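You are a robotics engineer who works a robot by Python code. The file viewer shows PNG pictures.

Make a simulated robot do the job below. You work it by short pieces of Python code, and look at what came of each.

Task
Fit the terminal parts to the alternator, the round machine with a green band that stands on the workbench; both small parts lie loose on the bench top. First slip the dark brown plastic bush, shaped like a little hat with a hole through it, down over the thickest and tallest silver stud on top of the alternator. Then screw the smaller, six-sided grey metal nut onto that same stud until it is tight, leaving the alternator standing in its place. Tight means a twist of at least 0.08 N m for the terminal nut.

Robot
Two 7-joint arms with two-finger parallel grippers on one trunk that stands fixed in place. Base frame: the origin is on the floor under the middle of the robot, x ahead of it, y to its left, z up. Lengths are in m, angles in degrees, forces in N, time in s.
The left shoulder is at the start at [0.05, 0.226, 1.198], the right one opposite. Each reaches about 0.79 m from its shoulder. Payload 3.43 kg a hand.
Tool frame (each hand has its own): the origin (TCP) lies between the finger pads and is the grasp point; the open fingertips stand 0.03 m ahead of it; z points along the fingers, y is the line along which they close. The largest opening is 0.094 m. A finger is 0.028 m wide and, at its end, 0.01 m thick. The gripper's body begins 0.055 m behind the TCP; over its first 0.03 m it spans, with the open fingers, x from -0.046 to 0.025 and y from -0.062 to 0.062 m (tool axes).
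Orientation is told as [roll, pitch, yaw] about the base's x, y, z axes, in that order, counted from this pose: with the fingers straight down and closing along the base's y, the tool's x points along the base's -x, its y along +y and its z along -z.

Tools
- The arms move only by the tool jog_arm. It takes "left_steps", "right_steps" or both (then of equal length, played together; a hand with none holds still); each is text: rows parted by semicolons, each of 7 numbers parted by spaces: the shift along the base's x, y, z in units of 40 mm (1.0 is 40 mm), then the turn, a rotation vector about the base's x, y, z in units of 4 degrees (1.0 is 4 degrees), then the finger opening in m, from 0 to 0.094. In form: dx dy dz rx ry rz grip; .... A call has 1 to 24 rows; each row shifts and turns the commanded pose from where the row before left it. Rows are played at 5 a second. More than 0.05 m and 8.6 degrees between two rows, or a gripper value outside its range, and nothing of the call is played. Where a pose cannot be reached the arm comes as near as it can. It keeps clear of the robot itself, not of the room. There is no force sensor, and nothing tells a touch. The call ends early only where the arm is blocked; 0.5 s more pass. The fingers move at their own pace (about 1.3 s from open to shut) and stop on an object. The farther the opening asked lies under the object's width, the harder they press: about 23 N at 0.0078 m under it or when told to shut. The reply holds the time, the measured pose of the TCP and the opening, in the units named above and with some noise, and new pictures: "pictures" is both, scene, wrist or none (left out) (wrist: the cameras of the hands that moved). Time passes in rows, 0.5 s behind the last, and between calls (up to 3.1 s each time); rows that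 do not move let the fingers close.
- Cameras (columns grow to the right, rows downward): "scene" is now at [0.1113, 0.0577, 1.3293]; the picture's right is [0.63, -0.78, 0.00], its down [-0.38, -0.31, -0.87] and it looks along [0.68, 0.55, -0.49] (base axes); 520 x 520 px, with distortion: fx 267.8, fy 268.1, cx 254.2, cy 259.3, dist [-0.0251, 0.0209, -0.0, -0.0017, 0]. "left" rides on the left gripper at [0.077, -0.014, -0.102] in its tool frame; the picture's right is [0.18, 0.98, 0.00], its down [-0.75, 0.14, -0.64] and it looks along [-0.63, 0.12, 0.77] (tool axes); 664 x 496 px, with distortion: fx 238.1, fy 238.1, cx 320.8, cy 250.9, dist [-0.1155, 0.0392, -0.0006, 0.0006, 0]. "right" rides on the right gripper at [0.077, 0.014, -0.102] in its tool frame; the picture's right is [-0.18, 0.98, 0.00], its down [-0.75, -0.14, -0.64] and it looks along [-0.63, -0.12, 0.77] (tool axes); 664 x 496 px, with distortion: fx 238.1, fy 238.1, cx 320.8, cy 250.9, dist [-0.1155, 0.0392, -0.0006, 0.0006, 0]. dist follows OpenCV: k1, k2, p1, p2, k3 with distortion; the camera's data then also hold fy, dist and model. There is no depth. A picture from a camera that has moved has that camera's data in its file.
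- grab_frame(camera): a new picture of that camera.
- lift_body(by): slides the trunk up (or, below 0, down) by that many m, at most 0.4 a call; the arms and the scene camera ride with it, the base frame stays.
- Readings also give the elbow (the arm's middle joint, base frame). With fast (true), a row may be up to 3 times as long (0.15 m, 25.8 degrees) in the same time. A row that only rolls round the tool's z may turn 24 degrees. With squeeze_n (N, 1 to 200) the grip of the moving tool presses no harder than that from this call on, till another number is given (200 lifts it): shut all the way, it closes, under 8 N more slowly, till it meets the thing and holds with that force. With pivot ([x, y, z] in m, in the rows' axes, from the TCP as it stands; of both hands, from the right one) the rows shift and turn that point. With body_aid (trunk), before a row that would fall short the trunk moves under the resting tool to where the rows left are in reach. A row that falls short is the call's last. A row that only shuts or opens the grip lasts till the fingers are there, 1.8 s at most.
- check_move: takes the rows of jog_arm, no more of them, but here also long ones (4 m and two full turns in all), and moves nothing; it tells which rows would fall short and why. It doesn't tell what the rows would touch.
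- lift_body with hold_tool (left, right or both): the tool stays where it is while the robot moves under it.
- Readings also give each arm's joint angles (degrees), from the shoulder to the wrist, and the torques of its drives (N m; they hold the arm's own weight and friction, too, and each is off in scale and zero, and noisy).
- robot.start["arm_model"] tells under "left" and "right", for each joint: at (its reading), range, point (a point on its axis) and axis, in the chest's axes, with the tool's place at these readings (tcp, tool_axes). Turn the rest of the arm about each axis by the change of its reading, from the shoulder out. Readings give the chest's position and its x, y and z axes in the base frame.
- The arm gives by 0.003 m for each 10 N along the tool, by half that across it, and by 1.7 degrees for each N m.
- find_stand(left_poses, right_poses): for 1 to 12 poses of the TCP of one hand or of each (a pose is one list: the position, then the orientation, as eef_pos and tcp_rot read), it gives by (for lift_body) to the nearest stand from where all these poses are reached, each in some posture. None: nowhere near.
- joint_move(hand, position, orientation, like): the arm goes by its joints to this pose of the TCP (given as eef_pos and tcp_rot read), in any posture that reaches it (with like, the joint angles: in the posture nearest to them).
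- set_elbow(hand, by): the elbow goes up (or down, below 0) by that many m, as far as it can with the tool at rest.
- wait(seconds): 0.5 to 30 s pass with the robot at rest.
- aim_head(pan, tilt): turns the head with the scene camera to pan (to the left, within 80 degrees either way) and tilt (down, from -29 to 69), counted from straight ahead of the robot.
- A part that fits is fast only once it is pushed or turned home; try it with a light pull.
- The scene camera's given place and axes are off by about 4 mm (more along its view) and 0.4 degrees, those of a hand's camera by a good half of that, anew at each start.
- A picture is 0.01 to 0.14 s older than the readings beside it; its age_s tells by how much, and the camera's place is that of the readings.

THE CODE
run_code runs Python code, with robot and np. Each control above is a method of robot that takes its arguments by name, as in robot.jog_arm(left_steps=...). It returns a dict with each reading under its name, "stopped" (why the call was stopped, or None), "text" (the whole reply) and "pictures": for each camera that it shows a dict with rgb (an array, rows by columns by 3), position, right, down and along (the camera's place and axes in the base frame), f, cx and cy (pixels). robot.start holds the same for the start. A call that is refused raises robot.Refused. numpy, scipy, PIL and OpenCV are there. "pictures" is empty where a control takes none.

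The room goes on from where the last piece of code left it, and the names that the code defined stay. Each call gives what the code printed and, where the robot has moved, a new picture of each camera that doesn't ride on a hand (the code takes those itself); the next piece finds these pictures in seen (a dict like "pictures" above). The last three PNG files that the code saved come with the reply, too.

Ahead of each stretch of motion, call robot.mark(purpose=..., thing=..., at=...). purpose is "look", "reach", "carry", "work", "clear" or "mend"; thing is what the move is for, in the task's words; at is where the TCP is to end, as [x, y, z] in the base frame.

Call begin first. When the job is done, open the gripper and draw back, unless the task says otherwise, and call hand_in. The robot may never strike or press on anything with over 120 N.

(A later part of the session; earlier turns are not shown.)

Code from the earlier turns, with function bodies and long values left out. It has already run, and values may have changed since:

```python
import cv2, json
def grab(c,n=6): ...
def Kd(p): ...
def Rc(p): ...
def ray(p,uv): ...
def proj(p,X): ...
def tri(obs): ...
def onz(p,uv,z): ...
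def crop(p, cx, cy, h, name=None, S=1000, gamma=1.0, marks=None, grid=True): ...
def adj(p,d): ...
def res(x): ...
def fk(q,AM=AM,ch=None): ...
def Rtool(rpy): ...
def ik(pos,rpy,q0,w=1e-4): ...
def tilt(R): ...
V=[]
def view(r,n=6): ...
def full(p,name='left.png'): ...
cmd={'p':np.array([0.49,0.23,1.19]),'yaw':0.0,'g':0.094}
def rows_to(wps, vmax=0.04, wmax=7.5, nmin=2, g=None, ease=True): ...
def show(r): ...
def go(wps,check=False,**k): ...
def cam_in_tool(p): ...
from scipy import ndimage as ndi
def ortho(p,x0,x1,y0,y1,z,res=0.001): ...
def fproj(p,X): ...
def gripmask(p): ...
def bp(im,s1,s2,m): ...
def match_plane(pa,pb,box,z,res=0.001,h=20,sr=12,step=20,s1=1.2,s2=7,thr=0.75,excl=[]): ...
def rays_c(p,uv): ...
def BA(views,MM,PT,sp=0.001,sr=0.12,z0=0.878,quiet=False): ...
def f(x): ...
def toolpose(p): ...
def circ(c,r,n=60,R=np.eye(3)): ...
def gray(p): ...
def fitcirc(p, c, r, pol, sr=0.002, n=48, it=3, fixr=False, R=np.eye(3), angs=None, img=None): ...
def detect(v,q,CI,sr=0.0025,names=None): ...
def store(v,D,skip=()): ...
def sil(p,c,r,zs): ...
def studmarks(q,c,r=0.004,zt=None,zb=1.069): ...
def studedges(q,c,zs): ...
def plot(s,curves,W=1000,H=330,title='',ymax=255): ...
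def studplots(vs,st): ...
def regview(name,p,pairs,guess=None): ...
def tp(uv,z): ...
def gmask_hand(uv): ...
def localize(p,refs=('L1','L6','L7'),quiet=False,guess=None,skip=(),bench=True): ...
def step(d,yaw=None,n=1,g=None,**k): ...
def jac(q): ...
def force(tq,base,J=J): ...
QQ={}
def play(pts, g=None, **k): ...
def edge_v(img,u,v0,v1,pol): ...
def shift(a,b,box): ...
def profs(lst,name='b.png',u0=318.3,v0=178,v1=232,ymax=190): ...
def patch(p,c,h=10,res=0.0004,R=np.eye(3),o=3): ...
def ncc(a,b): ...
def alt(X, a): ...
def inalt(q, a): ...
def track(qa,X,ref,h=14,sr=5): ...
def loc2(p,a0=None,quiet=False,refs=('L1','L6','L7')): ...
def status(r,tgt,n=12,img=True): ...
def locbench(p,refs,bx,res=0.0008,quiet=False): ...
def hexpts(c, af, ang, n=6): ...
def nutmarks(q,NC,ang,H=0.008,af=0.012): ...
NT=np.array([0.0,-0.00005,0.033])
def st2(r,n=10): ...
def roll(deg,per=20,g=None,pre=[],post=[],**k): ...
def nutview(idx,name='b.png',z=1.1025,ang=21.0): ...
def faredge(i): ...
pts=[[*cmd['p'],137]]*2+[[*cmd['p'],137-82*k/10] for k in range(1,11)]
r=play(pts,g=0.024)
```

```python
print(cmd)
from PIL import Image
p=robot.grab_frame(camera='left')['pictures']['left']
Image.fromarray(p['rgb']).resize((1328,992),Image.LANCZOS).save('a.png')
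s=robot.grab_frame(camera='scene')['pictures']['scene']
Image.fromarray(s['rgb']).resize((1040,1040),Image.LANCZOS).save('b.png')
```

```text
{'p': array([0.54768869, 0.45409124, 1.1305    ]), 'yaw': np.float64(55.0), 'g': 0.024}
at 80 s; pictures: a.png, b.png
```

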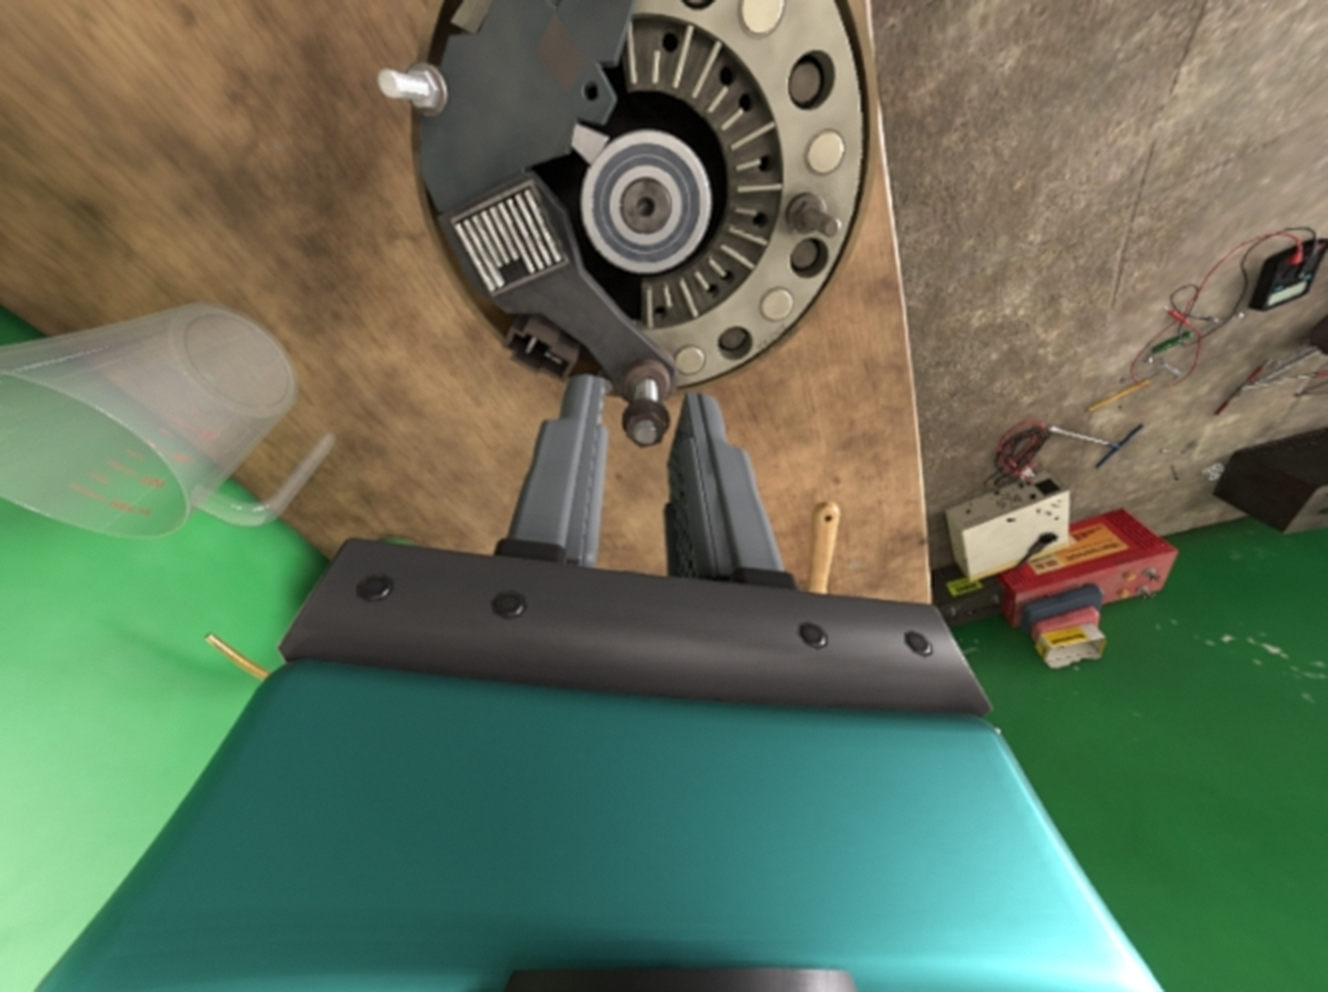

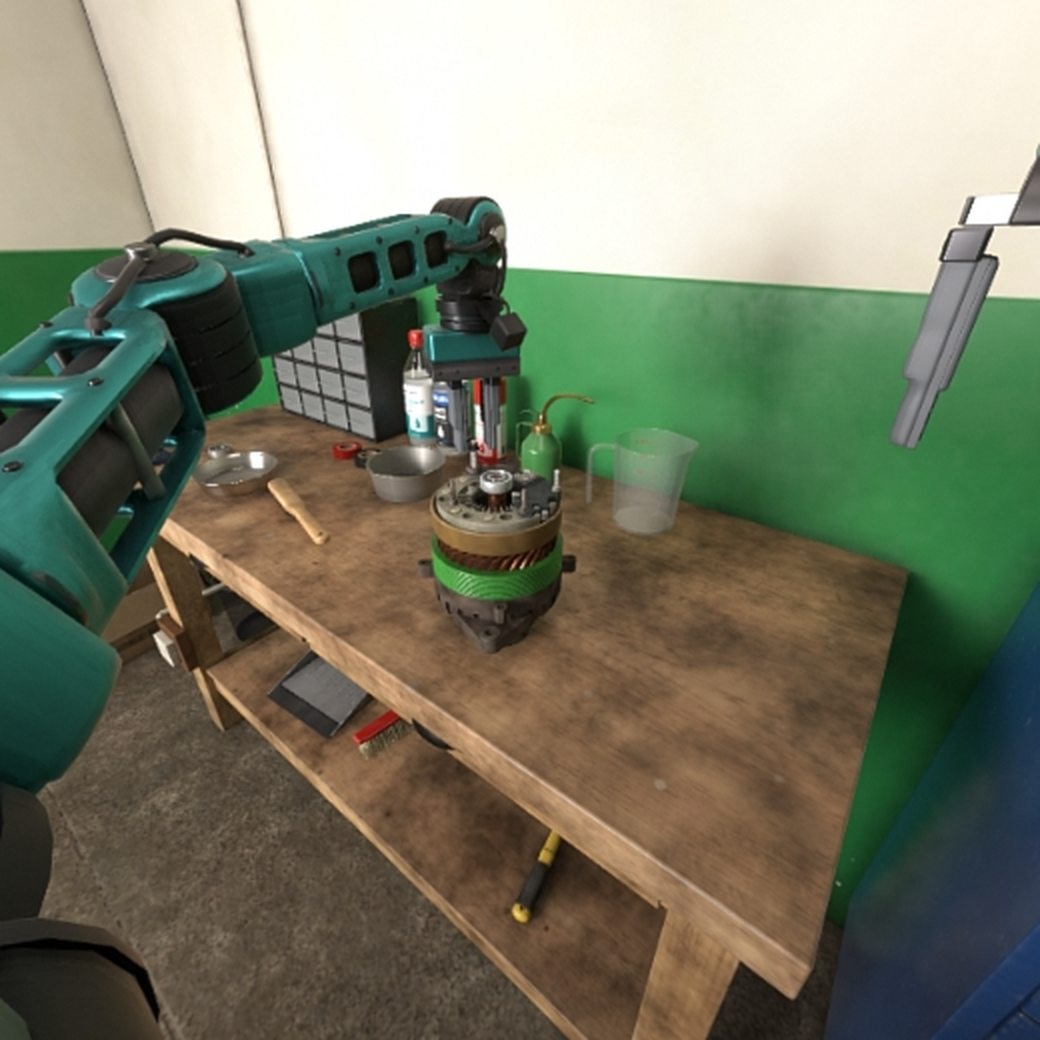

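```python
p=grab('left',12);s=grab('scene',12)
a=crop(p,319,200,30,S=700,gamma=0.7);b=crop(p,205,45,30,S=700,gamma=0.9)
Image.fromarray(np.hstack([a,b])).save('a.png')
crop(s,250,240,40,'b.png',S=1100,gamma=0.8)
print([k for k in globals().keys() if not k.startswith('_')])
print(len(V))
```

```text
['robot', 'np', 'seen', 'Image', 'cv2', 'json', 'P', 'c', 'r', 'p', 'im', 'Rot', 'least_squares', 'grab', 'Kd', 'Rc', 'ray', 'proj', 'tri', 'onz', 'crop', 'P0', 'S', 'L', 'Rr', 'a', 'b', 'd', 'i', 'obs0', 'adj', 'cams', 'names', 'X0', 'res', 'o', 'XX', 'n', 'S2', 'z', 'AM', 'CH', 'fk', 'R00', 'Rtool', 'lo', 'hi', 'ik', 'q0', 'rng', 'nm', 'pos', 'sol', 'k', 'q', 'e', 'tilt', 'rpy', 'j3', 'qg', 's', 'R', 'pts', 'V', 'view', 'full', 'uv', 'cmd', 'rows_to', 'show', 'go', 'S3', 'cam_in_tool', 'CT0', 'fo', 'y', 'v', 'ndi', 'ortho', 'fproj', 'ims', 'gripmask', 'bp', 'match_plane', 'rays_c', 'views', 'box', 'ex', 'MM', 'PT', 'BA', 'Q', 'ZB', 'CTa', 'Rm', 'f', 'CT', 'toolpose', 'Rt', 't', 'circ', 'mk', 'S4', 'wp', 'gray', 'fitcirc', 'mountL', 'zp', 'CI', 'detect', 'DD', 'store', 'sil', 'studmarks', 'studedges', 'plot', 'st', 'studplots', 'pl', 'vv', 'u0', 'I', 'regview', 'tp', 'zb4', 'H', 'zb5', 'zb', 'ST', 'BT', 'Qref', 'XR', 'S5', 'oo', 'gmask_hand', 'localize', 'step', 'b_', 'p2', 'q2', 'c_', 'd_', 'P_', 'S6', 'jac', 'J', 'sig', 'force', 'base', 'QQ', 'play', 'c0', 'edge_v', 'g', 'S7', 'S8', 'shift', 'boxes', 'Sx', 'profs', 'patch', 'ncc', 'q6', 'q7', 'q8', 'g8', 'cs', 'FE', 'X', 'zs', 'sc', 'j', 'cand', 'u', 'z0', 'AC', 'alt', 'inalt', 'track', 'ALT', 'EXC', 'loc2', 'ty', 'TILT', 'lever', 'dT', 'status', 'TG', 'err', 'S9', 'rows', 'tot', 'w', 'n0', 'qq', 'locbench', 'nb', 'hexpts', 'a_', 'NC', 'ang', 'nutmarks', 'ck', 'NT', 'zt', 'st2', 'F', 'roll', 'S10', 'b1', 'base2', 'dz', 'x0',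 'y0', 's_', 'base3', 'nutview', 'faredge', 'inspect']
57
at 80 s; pictures: a.png, b.png
```

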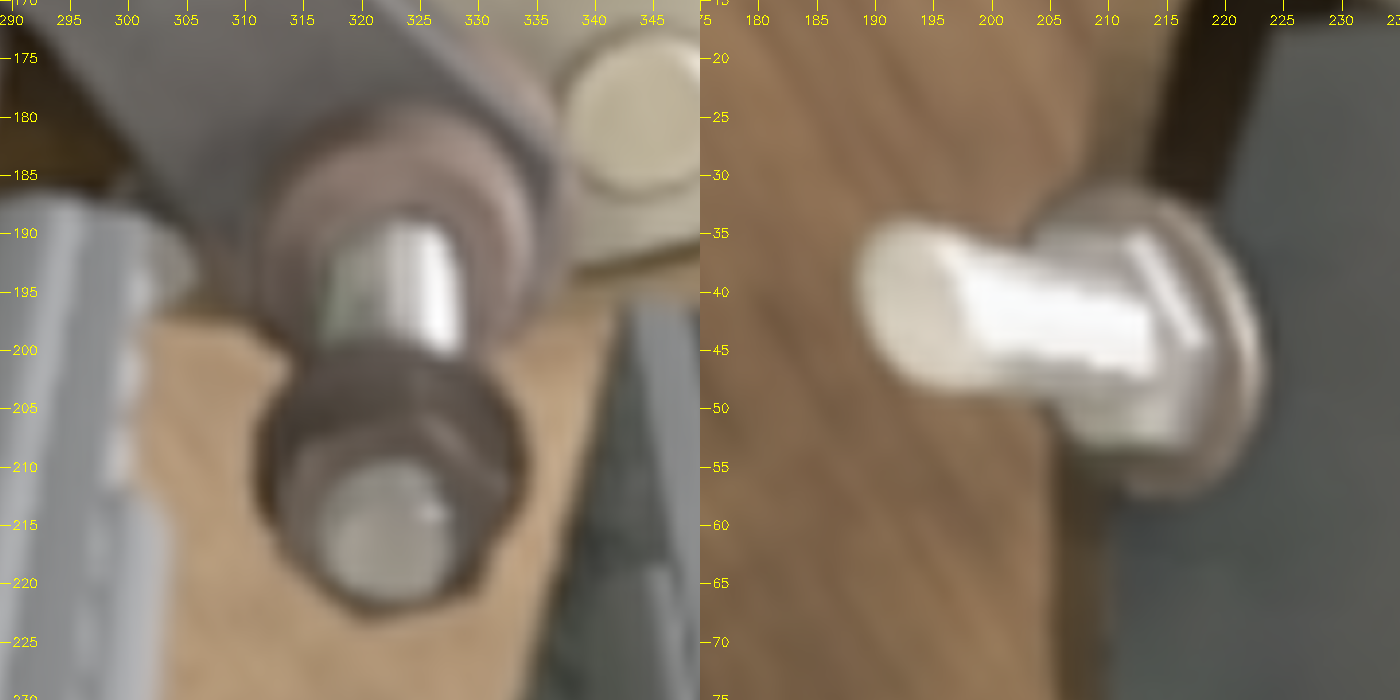

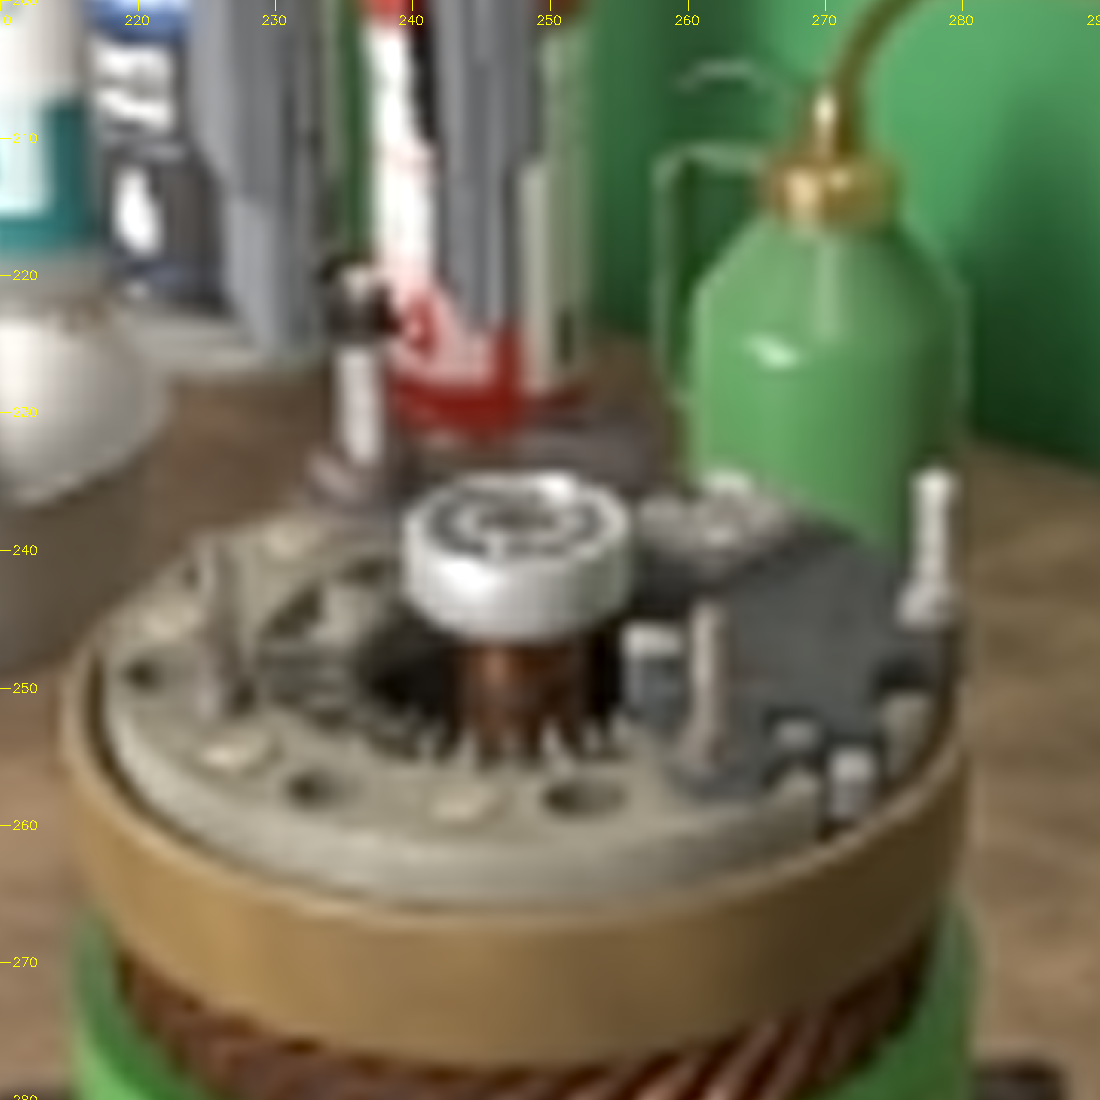

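```python
X1,e1=tri([(p,(322.3,215.8)),(s,(236.2,219.8))]);print(X1,e1)
X2,e2=tri([(p,(193.2,41)),(s,(278,234.8))]);print(X2,e2)
def dia(p,u1,u2,X):
    a=ray(p,u1);b=ray(p,u2);return np.arccos(a@b)*np.linalg.norm(X-p['position'])*1000
print('d1',dia(p,(316.3,215),(328,216),X1),'d2',dia(p,(195,34),(193,48),X2), dia(p,(202,36),(200,48.5),X2-[0,0,0.005]))
```

```text
[0.54741347 0.45933735 1.09995668] [array([5.38, 3.61]), array([1.75, 0.53])]
[0.5637225  0.35042448 1.09035929] [array([12.22,  4.88]), array([ 2.2 , -0.93])]
d1 7.724535316461416 d2 5.487765256708747 5.146595713271292
at 80 s; pictures: none, as the robot has not moved
```

```python
ALT=QQ[56][3].copy()
robot.mark(purpose='mend',thing='nut',at=[0.5452,0.4549,1.130])
r=step([-0.0025,0.0008,-0.0003],yaw=53.5,n=1,g=0.018)
err=st2(r,12)
nutview([56,57],ang=23)
print(QQ[57][3],NT, QQ[57][2])
```

```text
t 80.8 None pos [0.5452, 0.4548, 1.1294] rot [0.0, -0.2, 53.5] w 0.0177 
 q [110.3, 48.4, -104.4, 50.4, -80.4, 99.0, -125.4] 
 tq [10.84, -2.45, 5.39, -1.08, 0.09, 0.03, 0.03] elbow [0.2546, 0.4385, 1.2707] cmd [0.5452 0.4549 1.1302] 53.5
loc 14 202 rms 0.4 alt mm,deg [-0.57  0.39] 1.7 tool [0.5447 0.4538 1.127 ] [-0.19 -0.09 53.61]
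57 stud in tool mm [ 0.27  0.39 22.42] move needed mm [-0.55  0.05 10.58] F [ 0.48  0.29 -0.55]
[-0.000567    0.00039489  0.02966506] [ 0.0e+00 -5.0e-05  3.3e-02] [0.54472908 0.45376875 1.12698814]
at 81 s; pictures: scene, a.png, b.png
```

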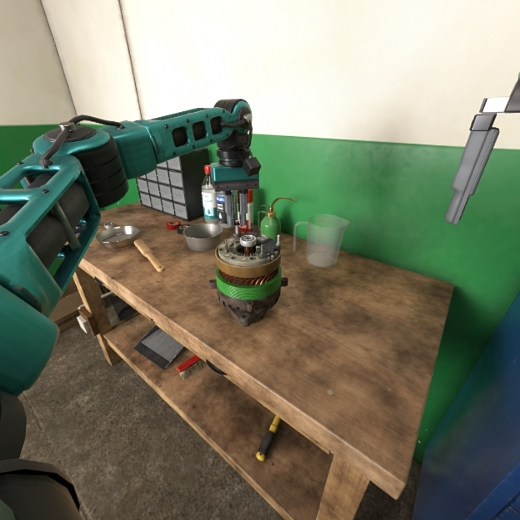

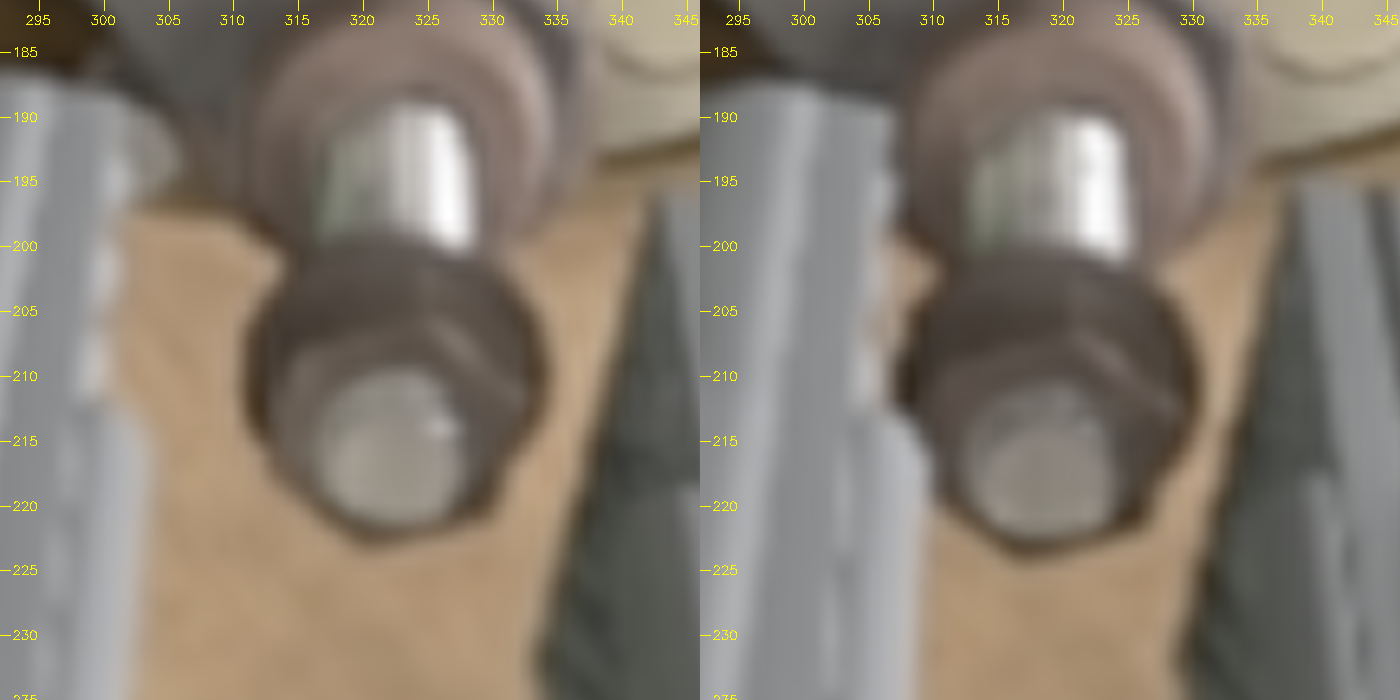

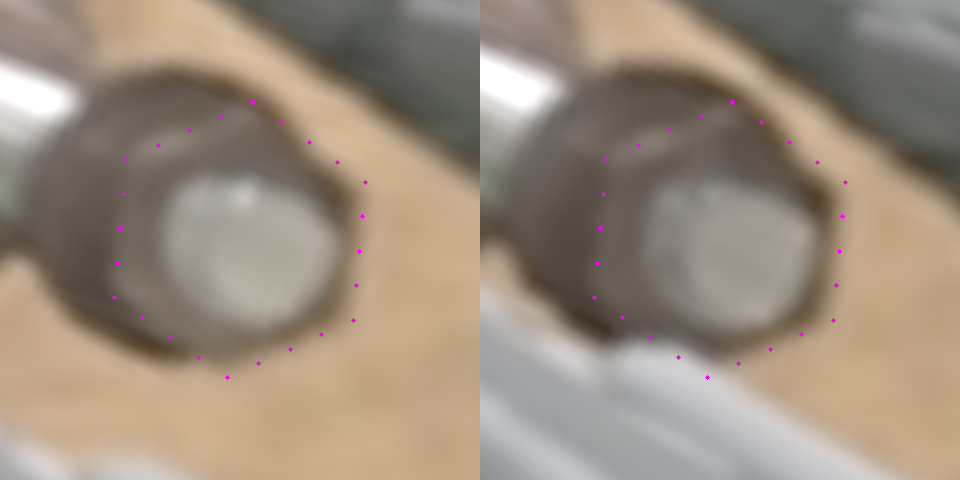

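```python
base4=np.array(r['left_joint torques'])
c0=cmd['p'].copy()
r=step([-0.0003,0,0],n=1,g=0.0)
err=st2(r,10);print('F',force(r['left_joint torques'],base4,jac(r['left_joint angles']))[0],'edge',faredge(len(V)-1))
r=step([0,0,0.0016],n=1,g=0.0)
err=st2(r,10);print('F',force(r['left_joint torques'],base4,jac(r['left_joint angles']))[0],'edge',faredge(len(V)-1))
nutview([58,59],ang=23)
```

```text
t 81.6 None pos [0.5452, 0.4549, 1.1294] rot [0.0, -0.2, 53.5] w 0.0114 
 q [110.3, 48.4, -104.5, 50.3, -80.4, 99.0, -125.5] 
 tq [10.66, -2.11, 5.52, -0.61, 0.13, -0.12, 0.05] elbow [0.2546, 0.4385, 1.2707] cmd [0.5449 0.4549 1.1302] 53.5
loc 14 221 rms 0.45 alt mm,deg [-0.55  0.37] 1.52 tool [0.5447 0.4538 1.1271] [-0.16 -0.11 53.57]
58 stud in tool mm [ 0.27  0.07 22.5 ] move needed mm [-0.3  -0.14 10.5 ] F [-0.15  0.62  0.04]
F [-0.63  0.33  0.58] edge 22.5
t 82.1 None pos [0.5448, 0.4551, 1.1295] rot [-0.1, -0.3, 53.5] w 0.0113 
 q [110.4, 48.6, -104.5, 50.8, -80.5, 99.0, -125.2] 
 tq [11.13, -2.24, 6.15, -0.58, 0.39, 0.17, 0.01] elbow [0.2517, 0.4398, 1.2681] cmd [0.5449 0.4549 1.1318] 53.5
loc 15 220 rms 0.45 alt mm,deg [-0.59  0.38] 1.81 tool [0.5443 0.454  1.1271] [-0.19 -0.16 53.65]
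59 stud in tool mm [2.60e-01 2.00e-02 2.25e+01] move needed mm [-0.26 -0.17 10.5 ] F [ 1.16  1.69 -1.95]
F [ 0.68  1.4  -1.39] edge 22.8
at 82 s; pictures: scene, a.png, b.png
```

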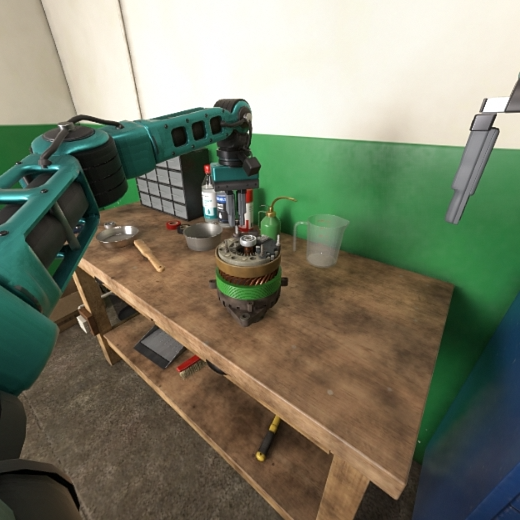

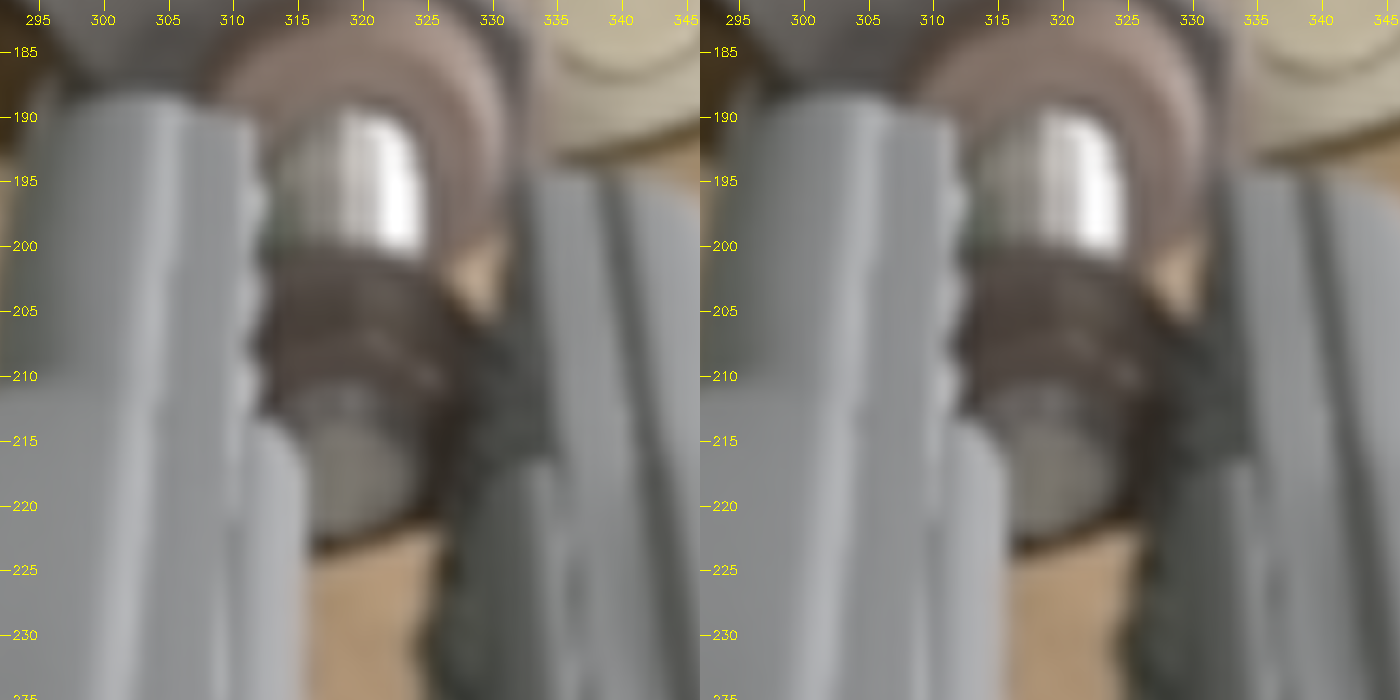

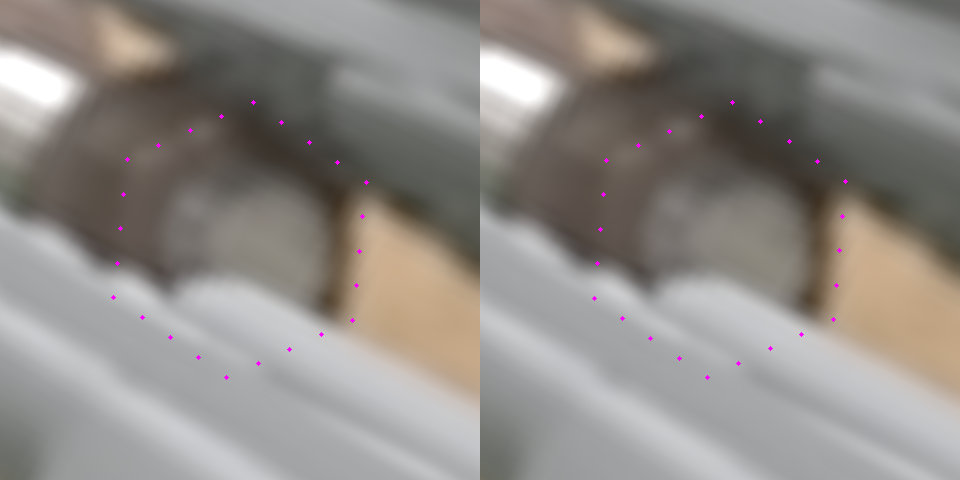

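```python
def rep(r,n=10):
    global ALT
    err=st2(r,n);i=len(V)-1;ALT=QQ[i][3].copy()
    print('F',force(r['left_joint torques'],base4,jac(r['left_joint angles']))[0],'edge',faredge(i),'J7',r['left_joint torques'][6],'w',r['left_width'])
    return err
r=step([0,0,0],yaw=65.5,n=2)
rep(r)
nutview([59,60],ang=23)
```

```text
t 83.0 None pos [0.544, 0.4538, 1.1315] rot [0.0, -0.2, 65.5] w 0.0114 
 q [110.5, 48.5, -104.5, 50.6, -80.5, 99.3, -113.3] 
 tq [10.27, -1.84, 5.38, -0.79, 0.17, -0.01, -0.03] elbow [0.2558, 0.4406, 1.2708] cmd [0.5449 0.4549 1.1318] 65.5
loc 15 171 rms 0.41 alt mm,deg [-0.89  0.17] 2.37 tool [0.543  0.4537 1.1289] [-6.000e-02 -1.200e-01  6.564e+01]
60 stud in tool mm [-0.24 -0.21 24.33] move needed mm [0.23 0.14 8.67] F [0.35 0.65 0.47]
F [-0.13  0.36  1.02] edge 29.6 J7 -0.03 w 0.0114
at 83 s; pictures: scene, a.png, b.png
```

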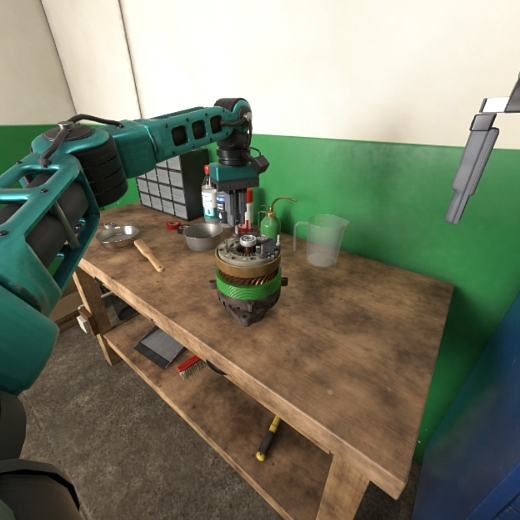

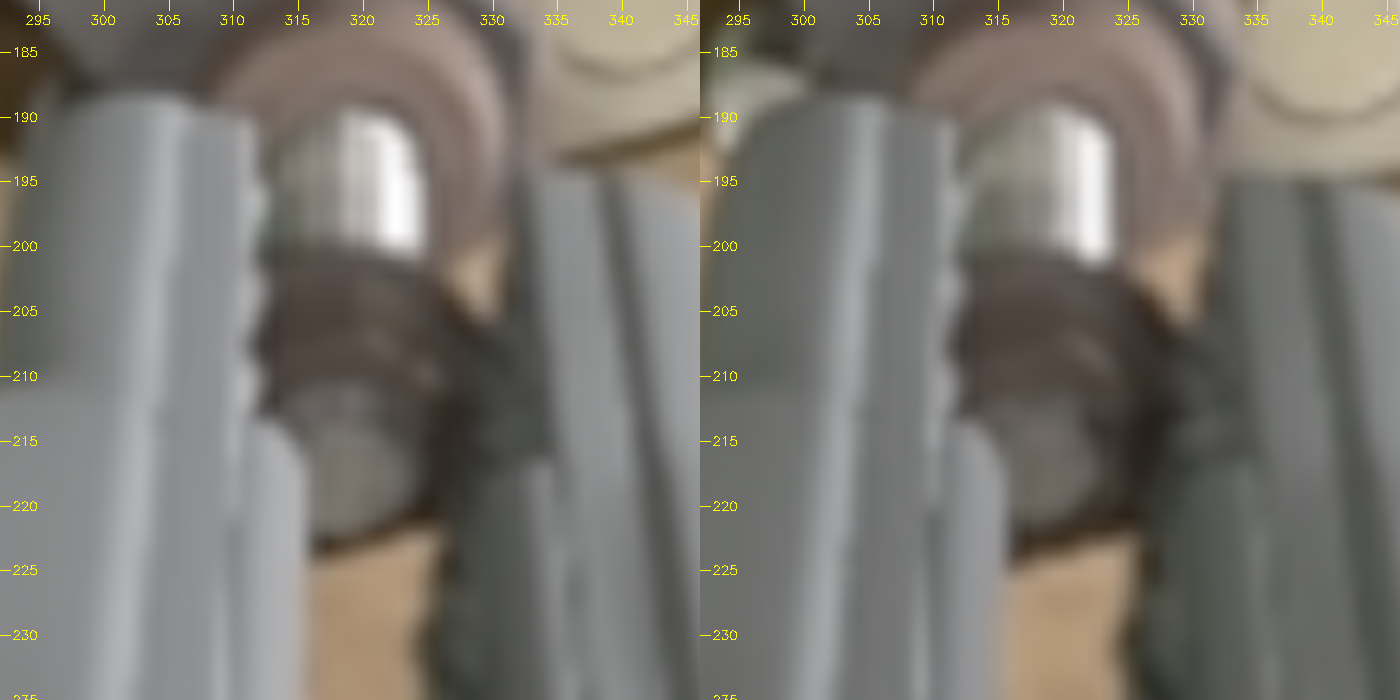

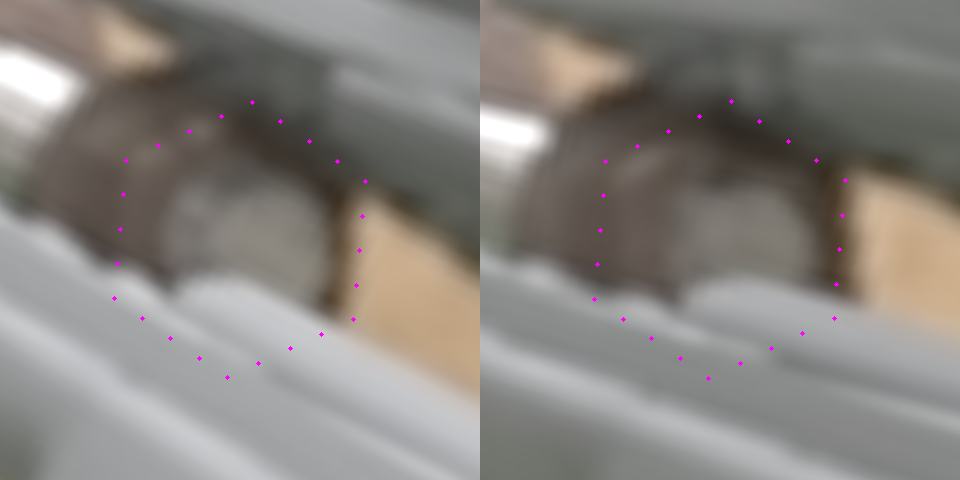

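```python
g_=robot.grab_frame(camera='left');print([k for k in g_.keys()])
robot.mark(purpose='mend',thing='nut',at=[0.545,0.4549,1.129])
x,y=cmd['p'][:2]
r=play([[x,y,1.1305,73],[x,y,1.1292,81],[x,y,1.1290,89],[x,y,1.1290,97]])
rep(r)
nutview([60,61],ang=53+12)
```

```text
['stopped', 'text', 'taken', 'pictures']
t 84.2 None pos [0.5444, 0.4543, 1.1295] rot [0.0, -0.2, 96.7] w 0.0113 
 q [111.7, 48.1, -107.6, 50.4, -78.5, 98.3, -82.2] 
 tq [9.88, -1.97, 4.93, -0.49, 0.31, 0.01, 0.04] elbow [0.2524, 0.4394, 1.2723] cmd [0.5449 0.4549 1.129 ] 97.0
loc 16 160 rms 0.39 alt mm,deg [-0.58 -0.24] 2.14 tool [0.5434 0.4532 1.1266] [-8.000e-02 -3.000e-02  9.704e+01]
61 stud in tool mm [-0.   -0.49 22.01] move needed mm [ 0.42  0.05 10.99] F [0.47 1.25 2.13]
F [-0.01  0.96  2.62] edge 5.5 J7 0.04 w 0.0113
at 84 s; pictures: scene, a.png, b.png
```

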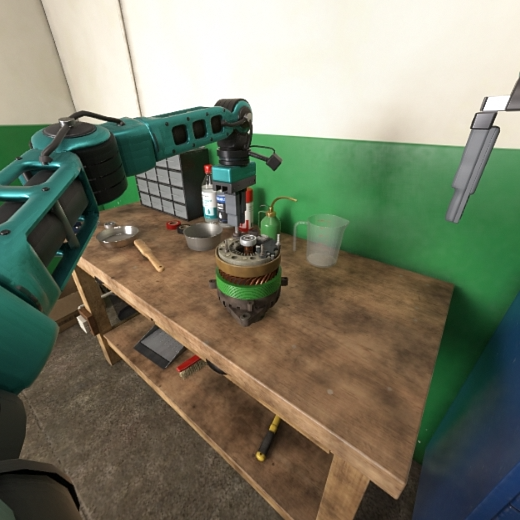

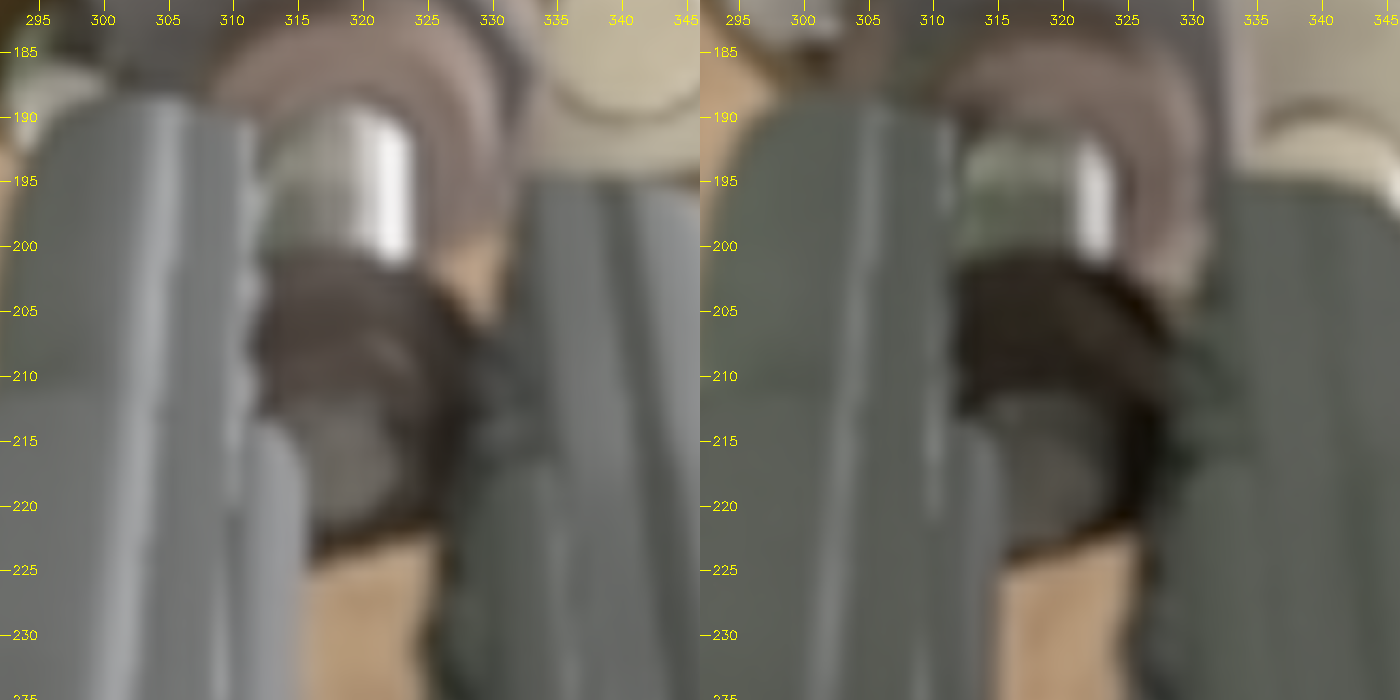

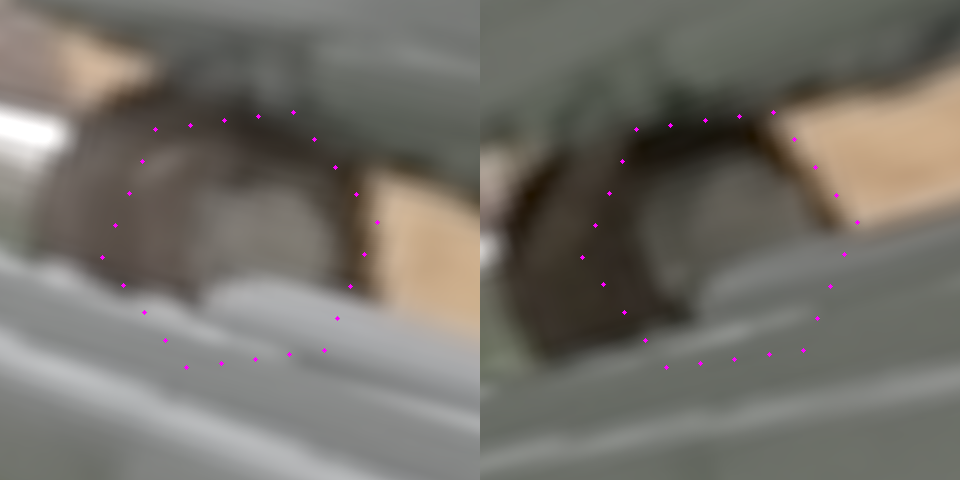

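```python
robot.mark(purpose='work',thing='nut',at=[0.545,0.4549,1.129])
r=play([[x,y,1.1290,89],[x,y,1.1290,81],[x,y,1.1290,73]])
rep(r)
nutview([61,62],ang=66-24)
```

```text
t 85.1 None pos [0.5452, 0.4548, 1.1298] rot [-0.3, -0.2, 73.2] w 0.0114 
 q [111.0, 48.2, -105.8, 50.2, -79.4, 98.6, -105.8] 
 tq [9.37, -1.39, 4.64, -0.46, 0.07, 0.66, -0.13] elbow [0.2556, 0.4399, 1.2704] cmd [0.5449 0.4549 1.129 ] 73.0
loc 15 144 rms 0.44 alt mm,deg [-1.06 -0.03] 0.79 tool [0.5445 0.4528 1.1269] [-3.400e-01 -1.000e-02  7.344e+01]
62 stud in tool mm [-0.2  -0.04 22.3 ] move needed mm [-1.00e-02  2.10e-01  1.07e+01] F [3.27 0.39 1.88]
F [2.78 0.1  2.39] edge 44.0 J7 -0.13 w 0.0114
at 85 s; pictures: scene, a.png, b.png
```

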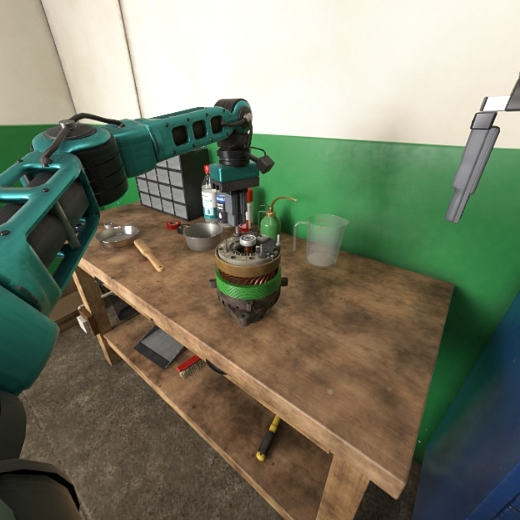

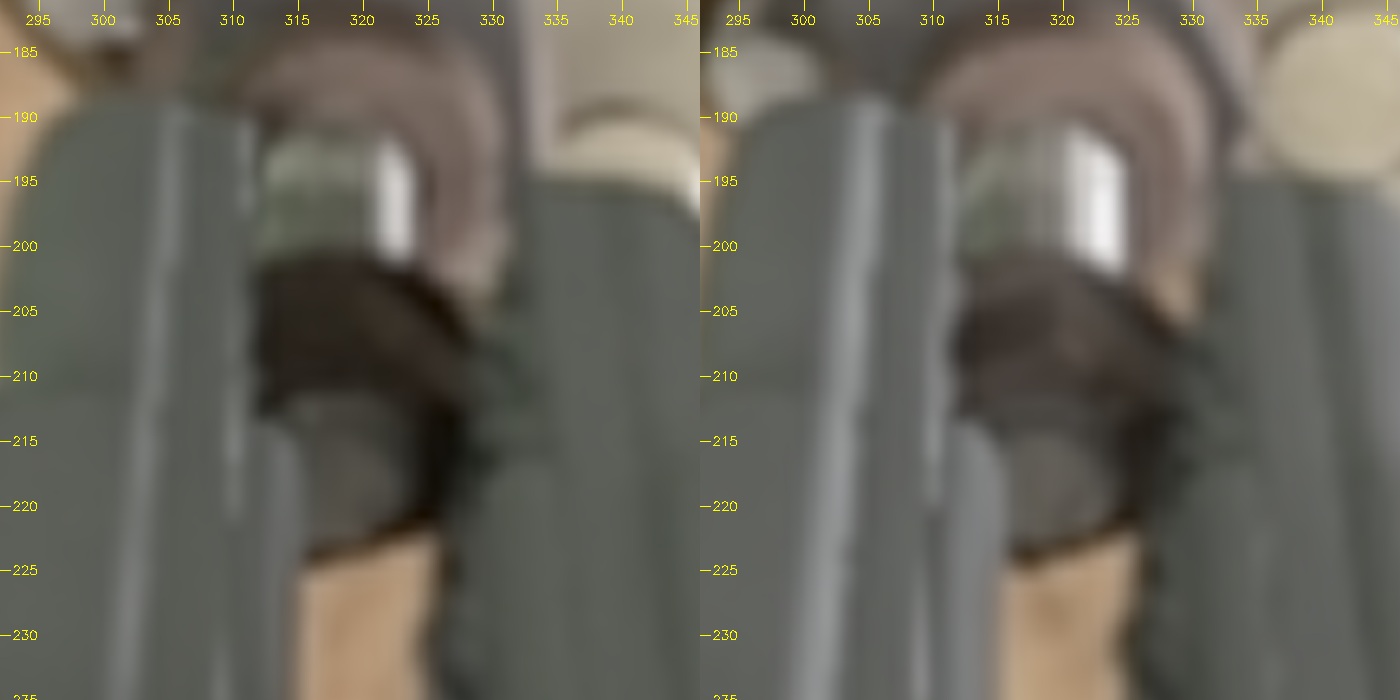

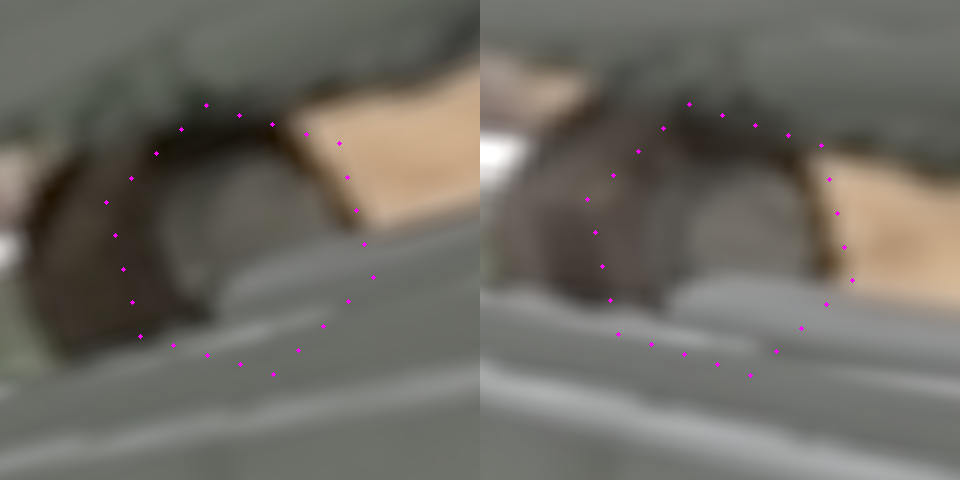

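```python
def sheet(idx,name,cx=319,cy=205,h=26,S=300,cols=5,gamma=0.7):
    ims=[]
    for i in idx:
        im=crop(V[i],cx,cy,h,S=S,gamma=gamma,grid=False)
        txt=str(i)
        if i in QQ:
            Rt=QQ[i][1];yaw=np.degrees(np.arctan2(-Rt[1,0],-Rt[0,0]))%360
            txt+=' y%.0f z%.4f'%(yaw,QQ[i][2][2])
        cv2.putText(im,txt,(4,16),0,0.55,(255,255,0),2);ims.append(im)
    while len(ims)%cols: ims.append(np.zeros_like(ims[0]))
    Image.fromarray(np.vstack([np.hstack(ims[k:k+cols]) for k in range(0,len(ims),cols)])).save(name)
sheet(range(23,43),'a.png');sheet(range(43,63),'b.png');sheet(range(3,23),'c.png',h=40)
```

```text
at 85 s; pictures: a.png, b.png, c.png
```

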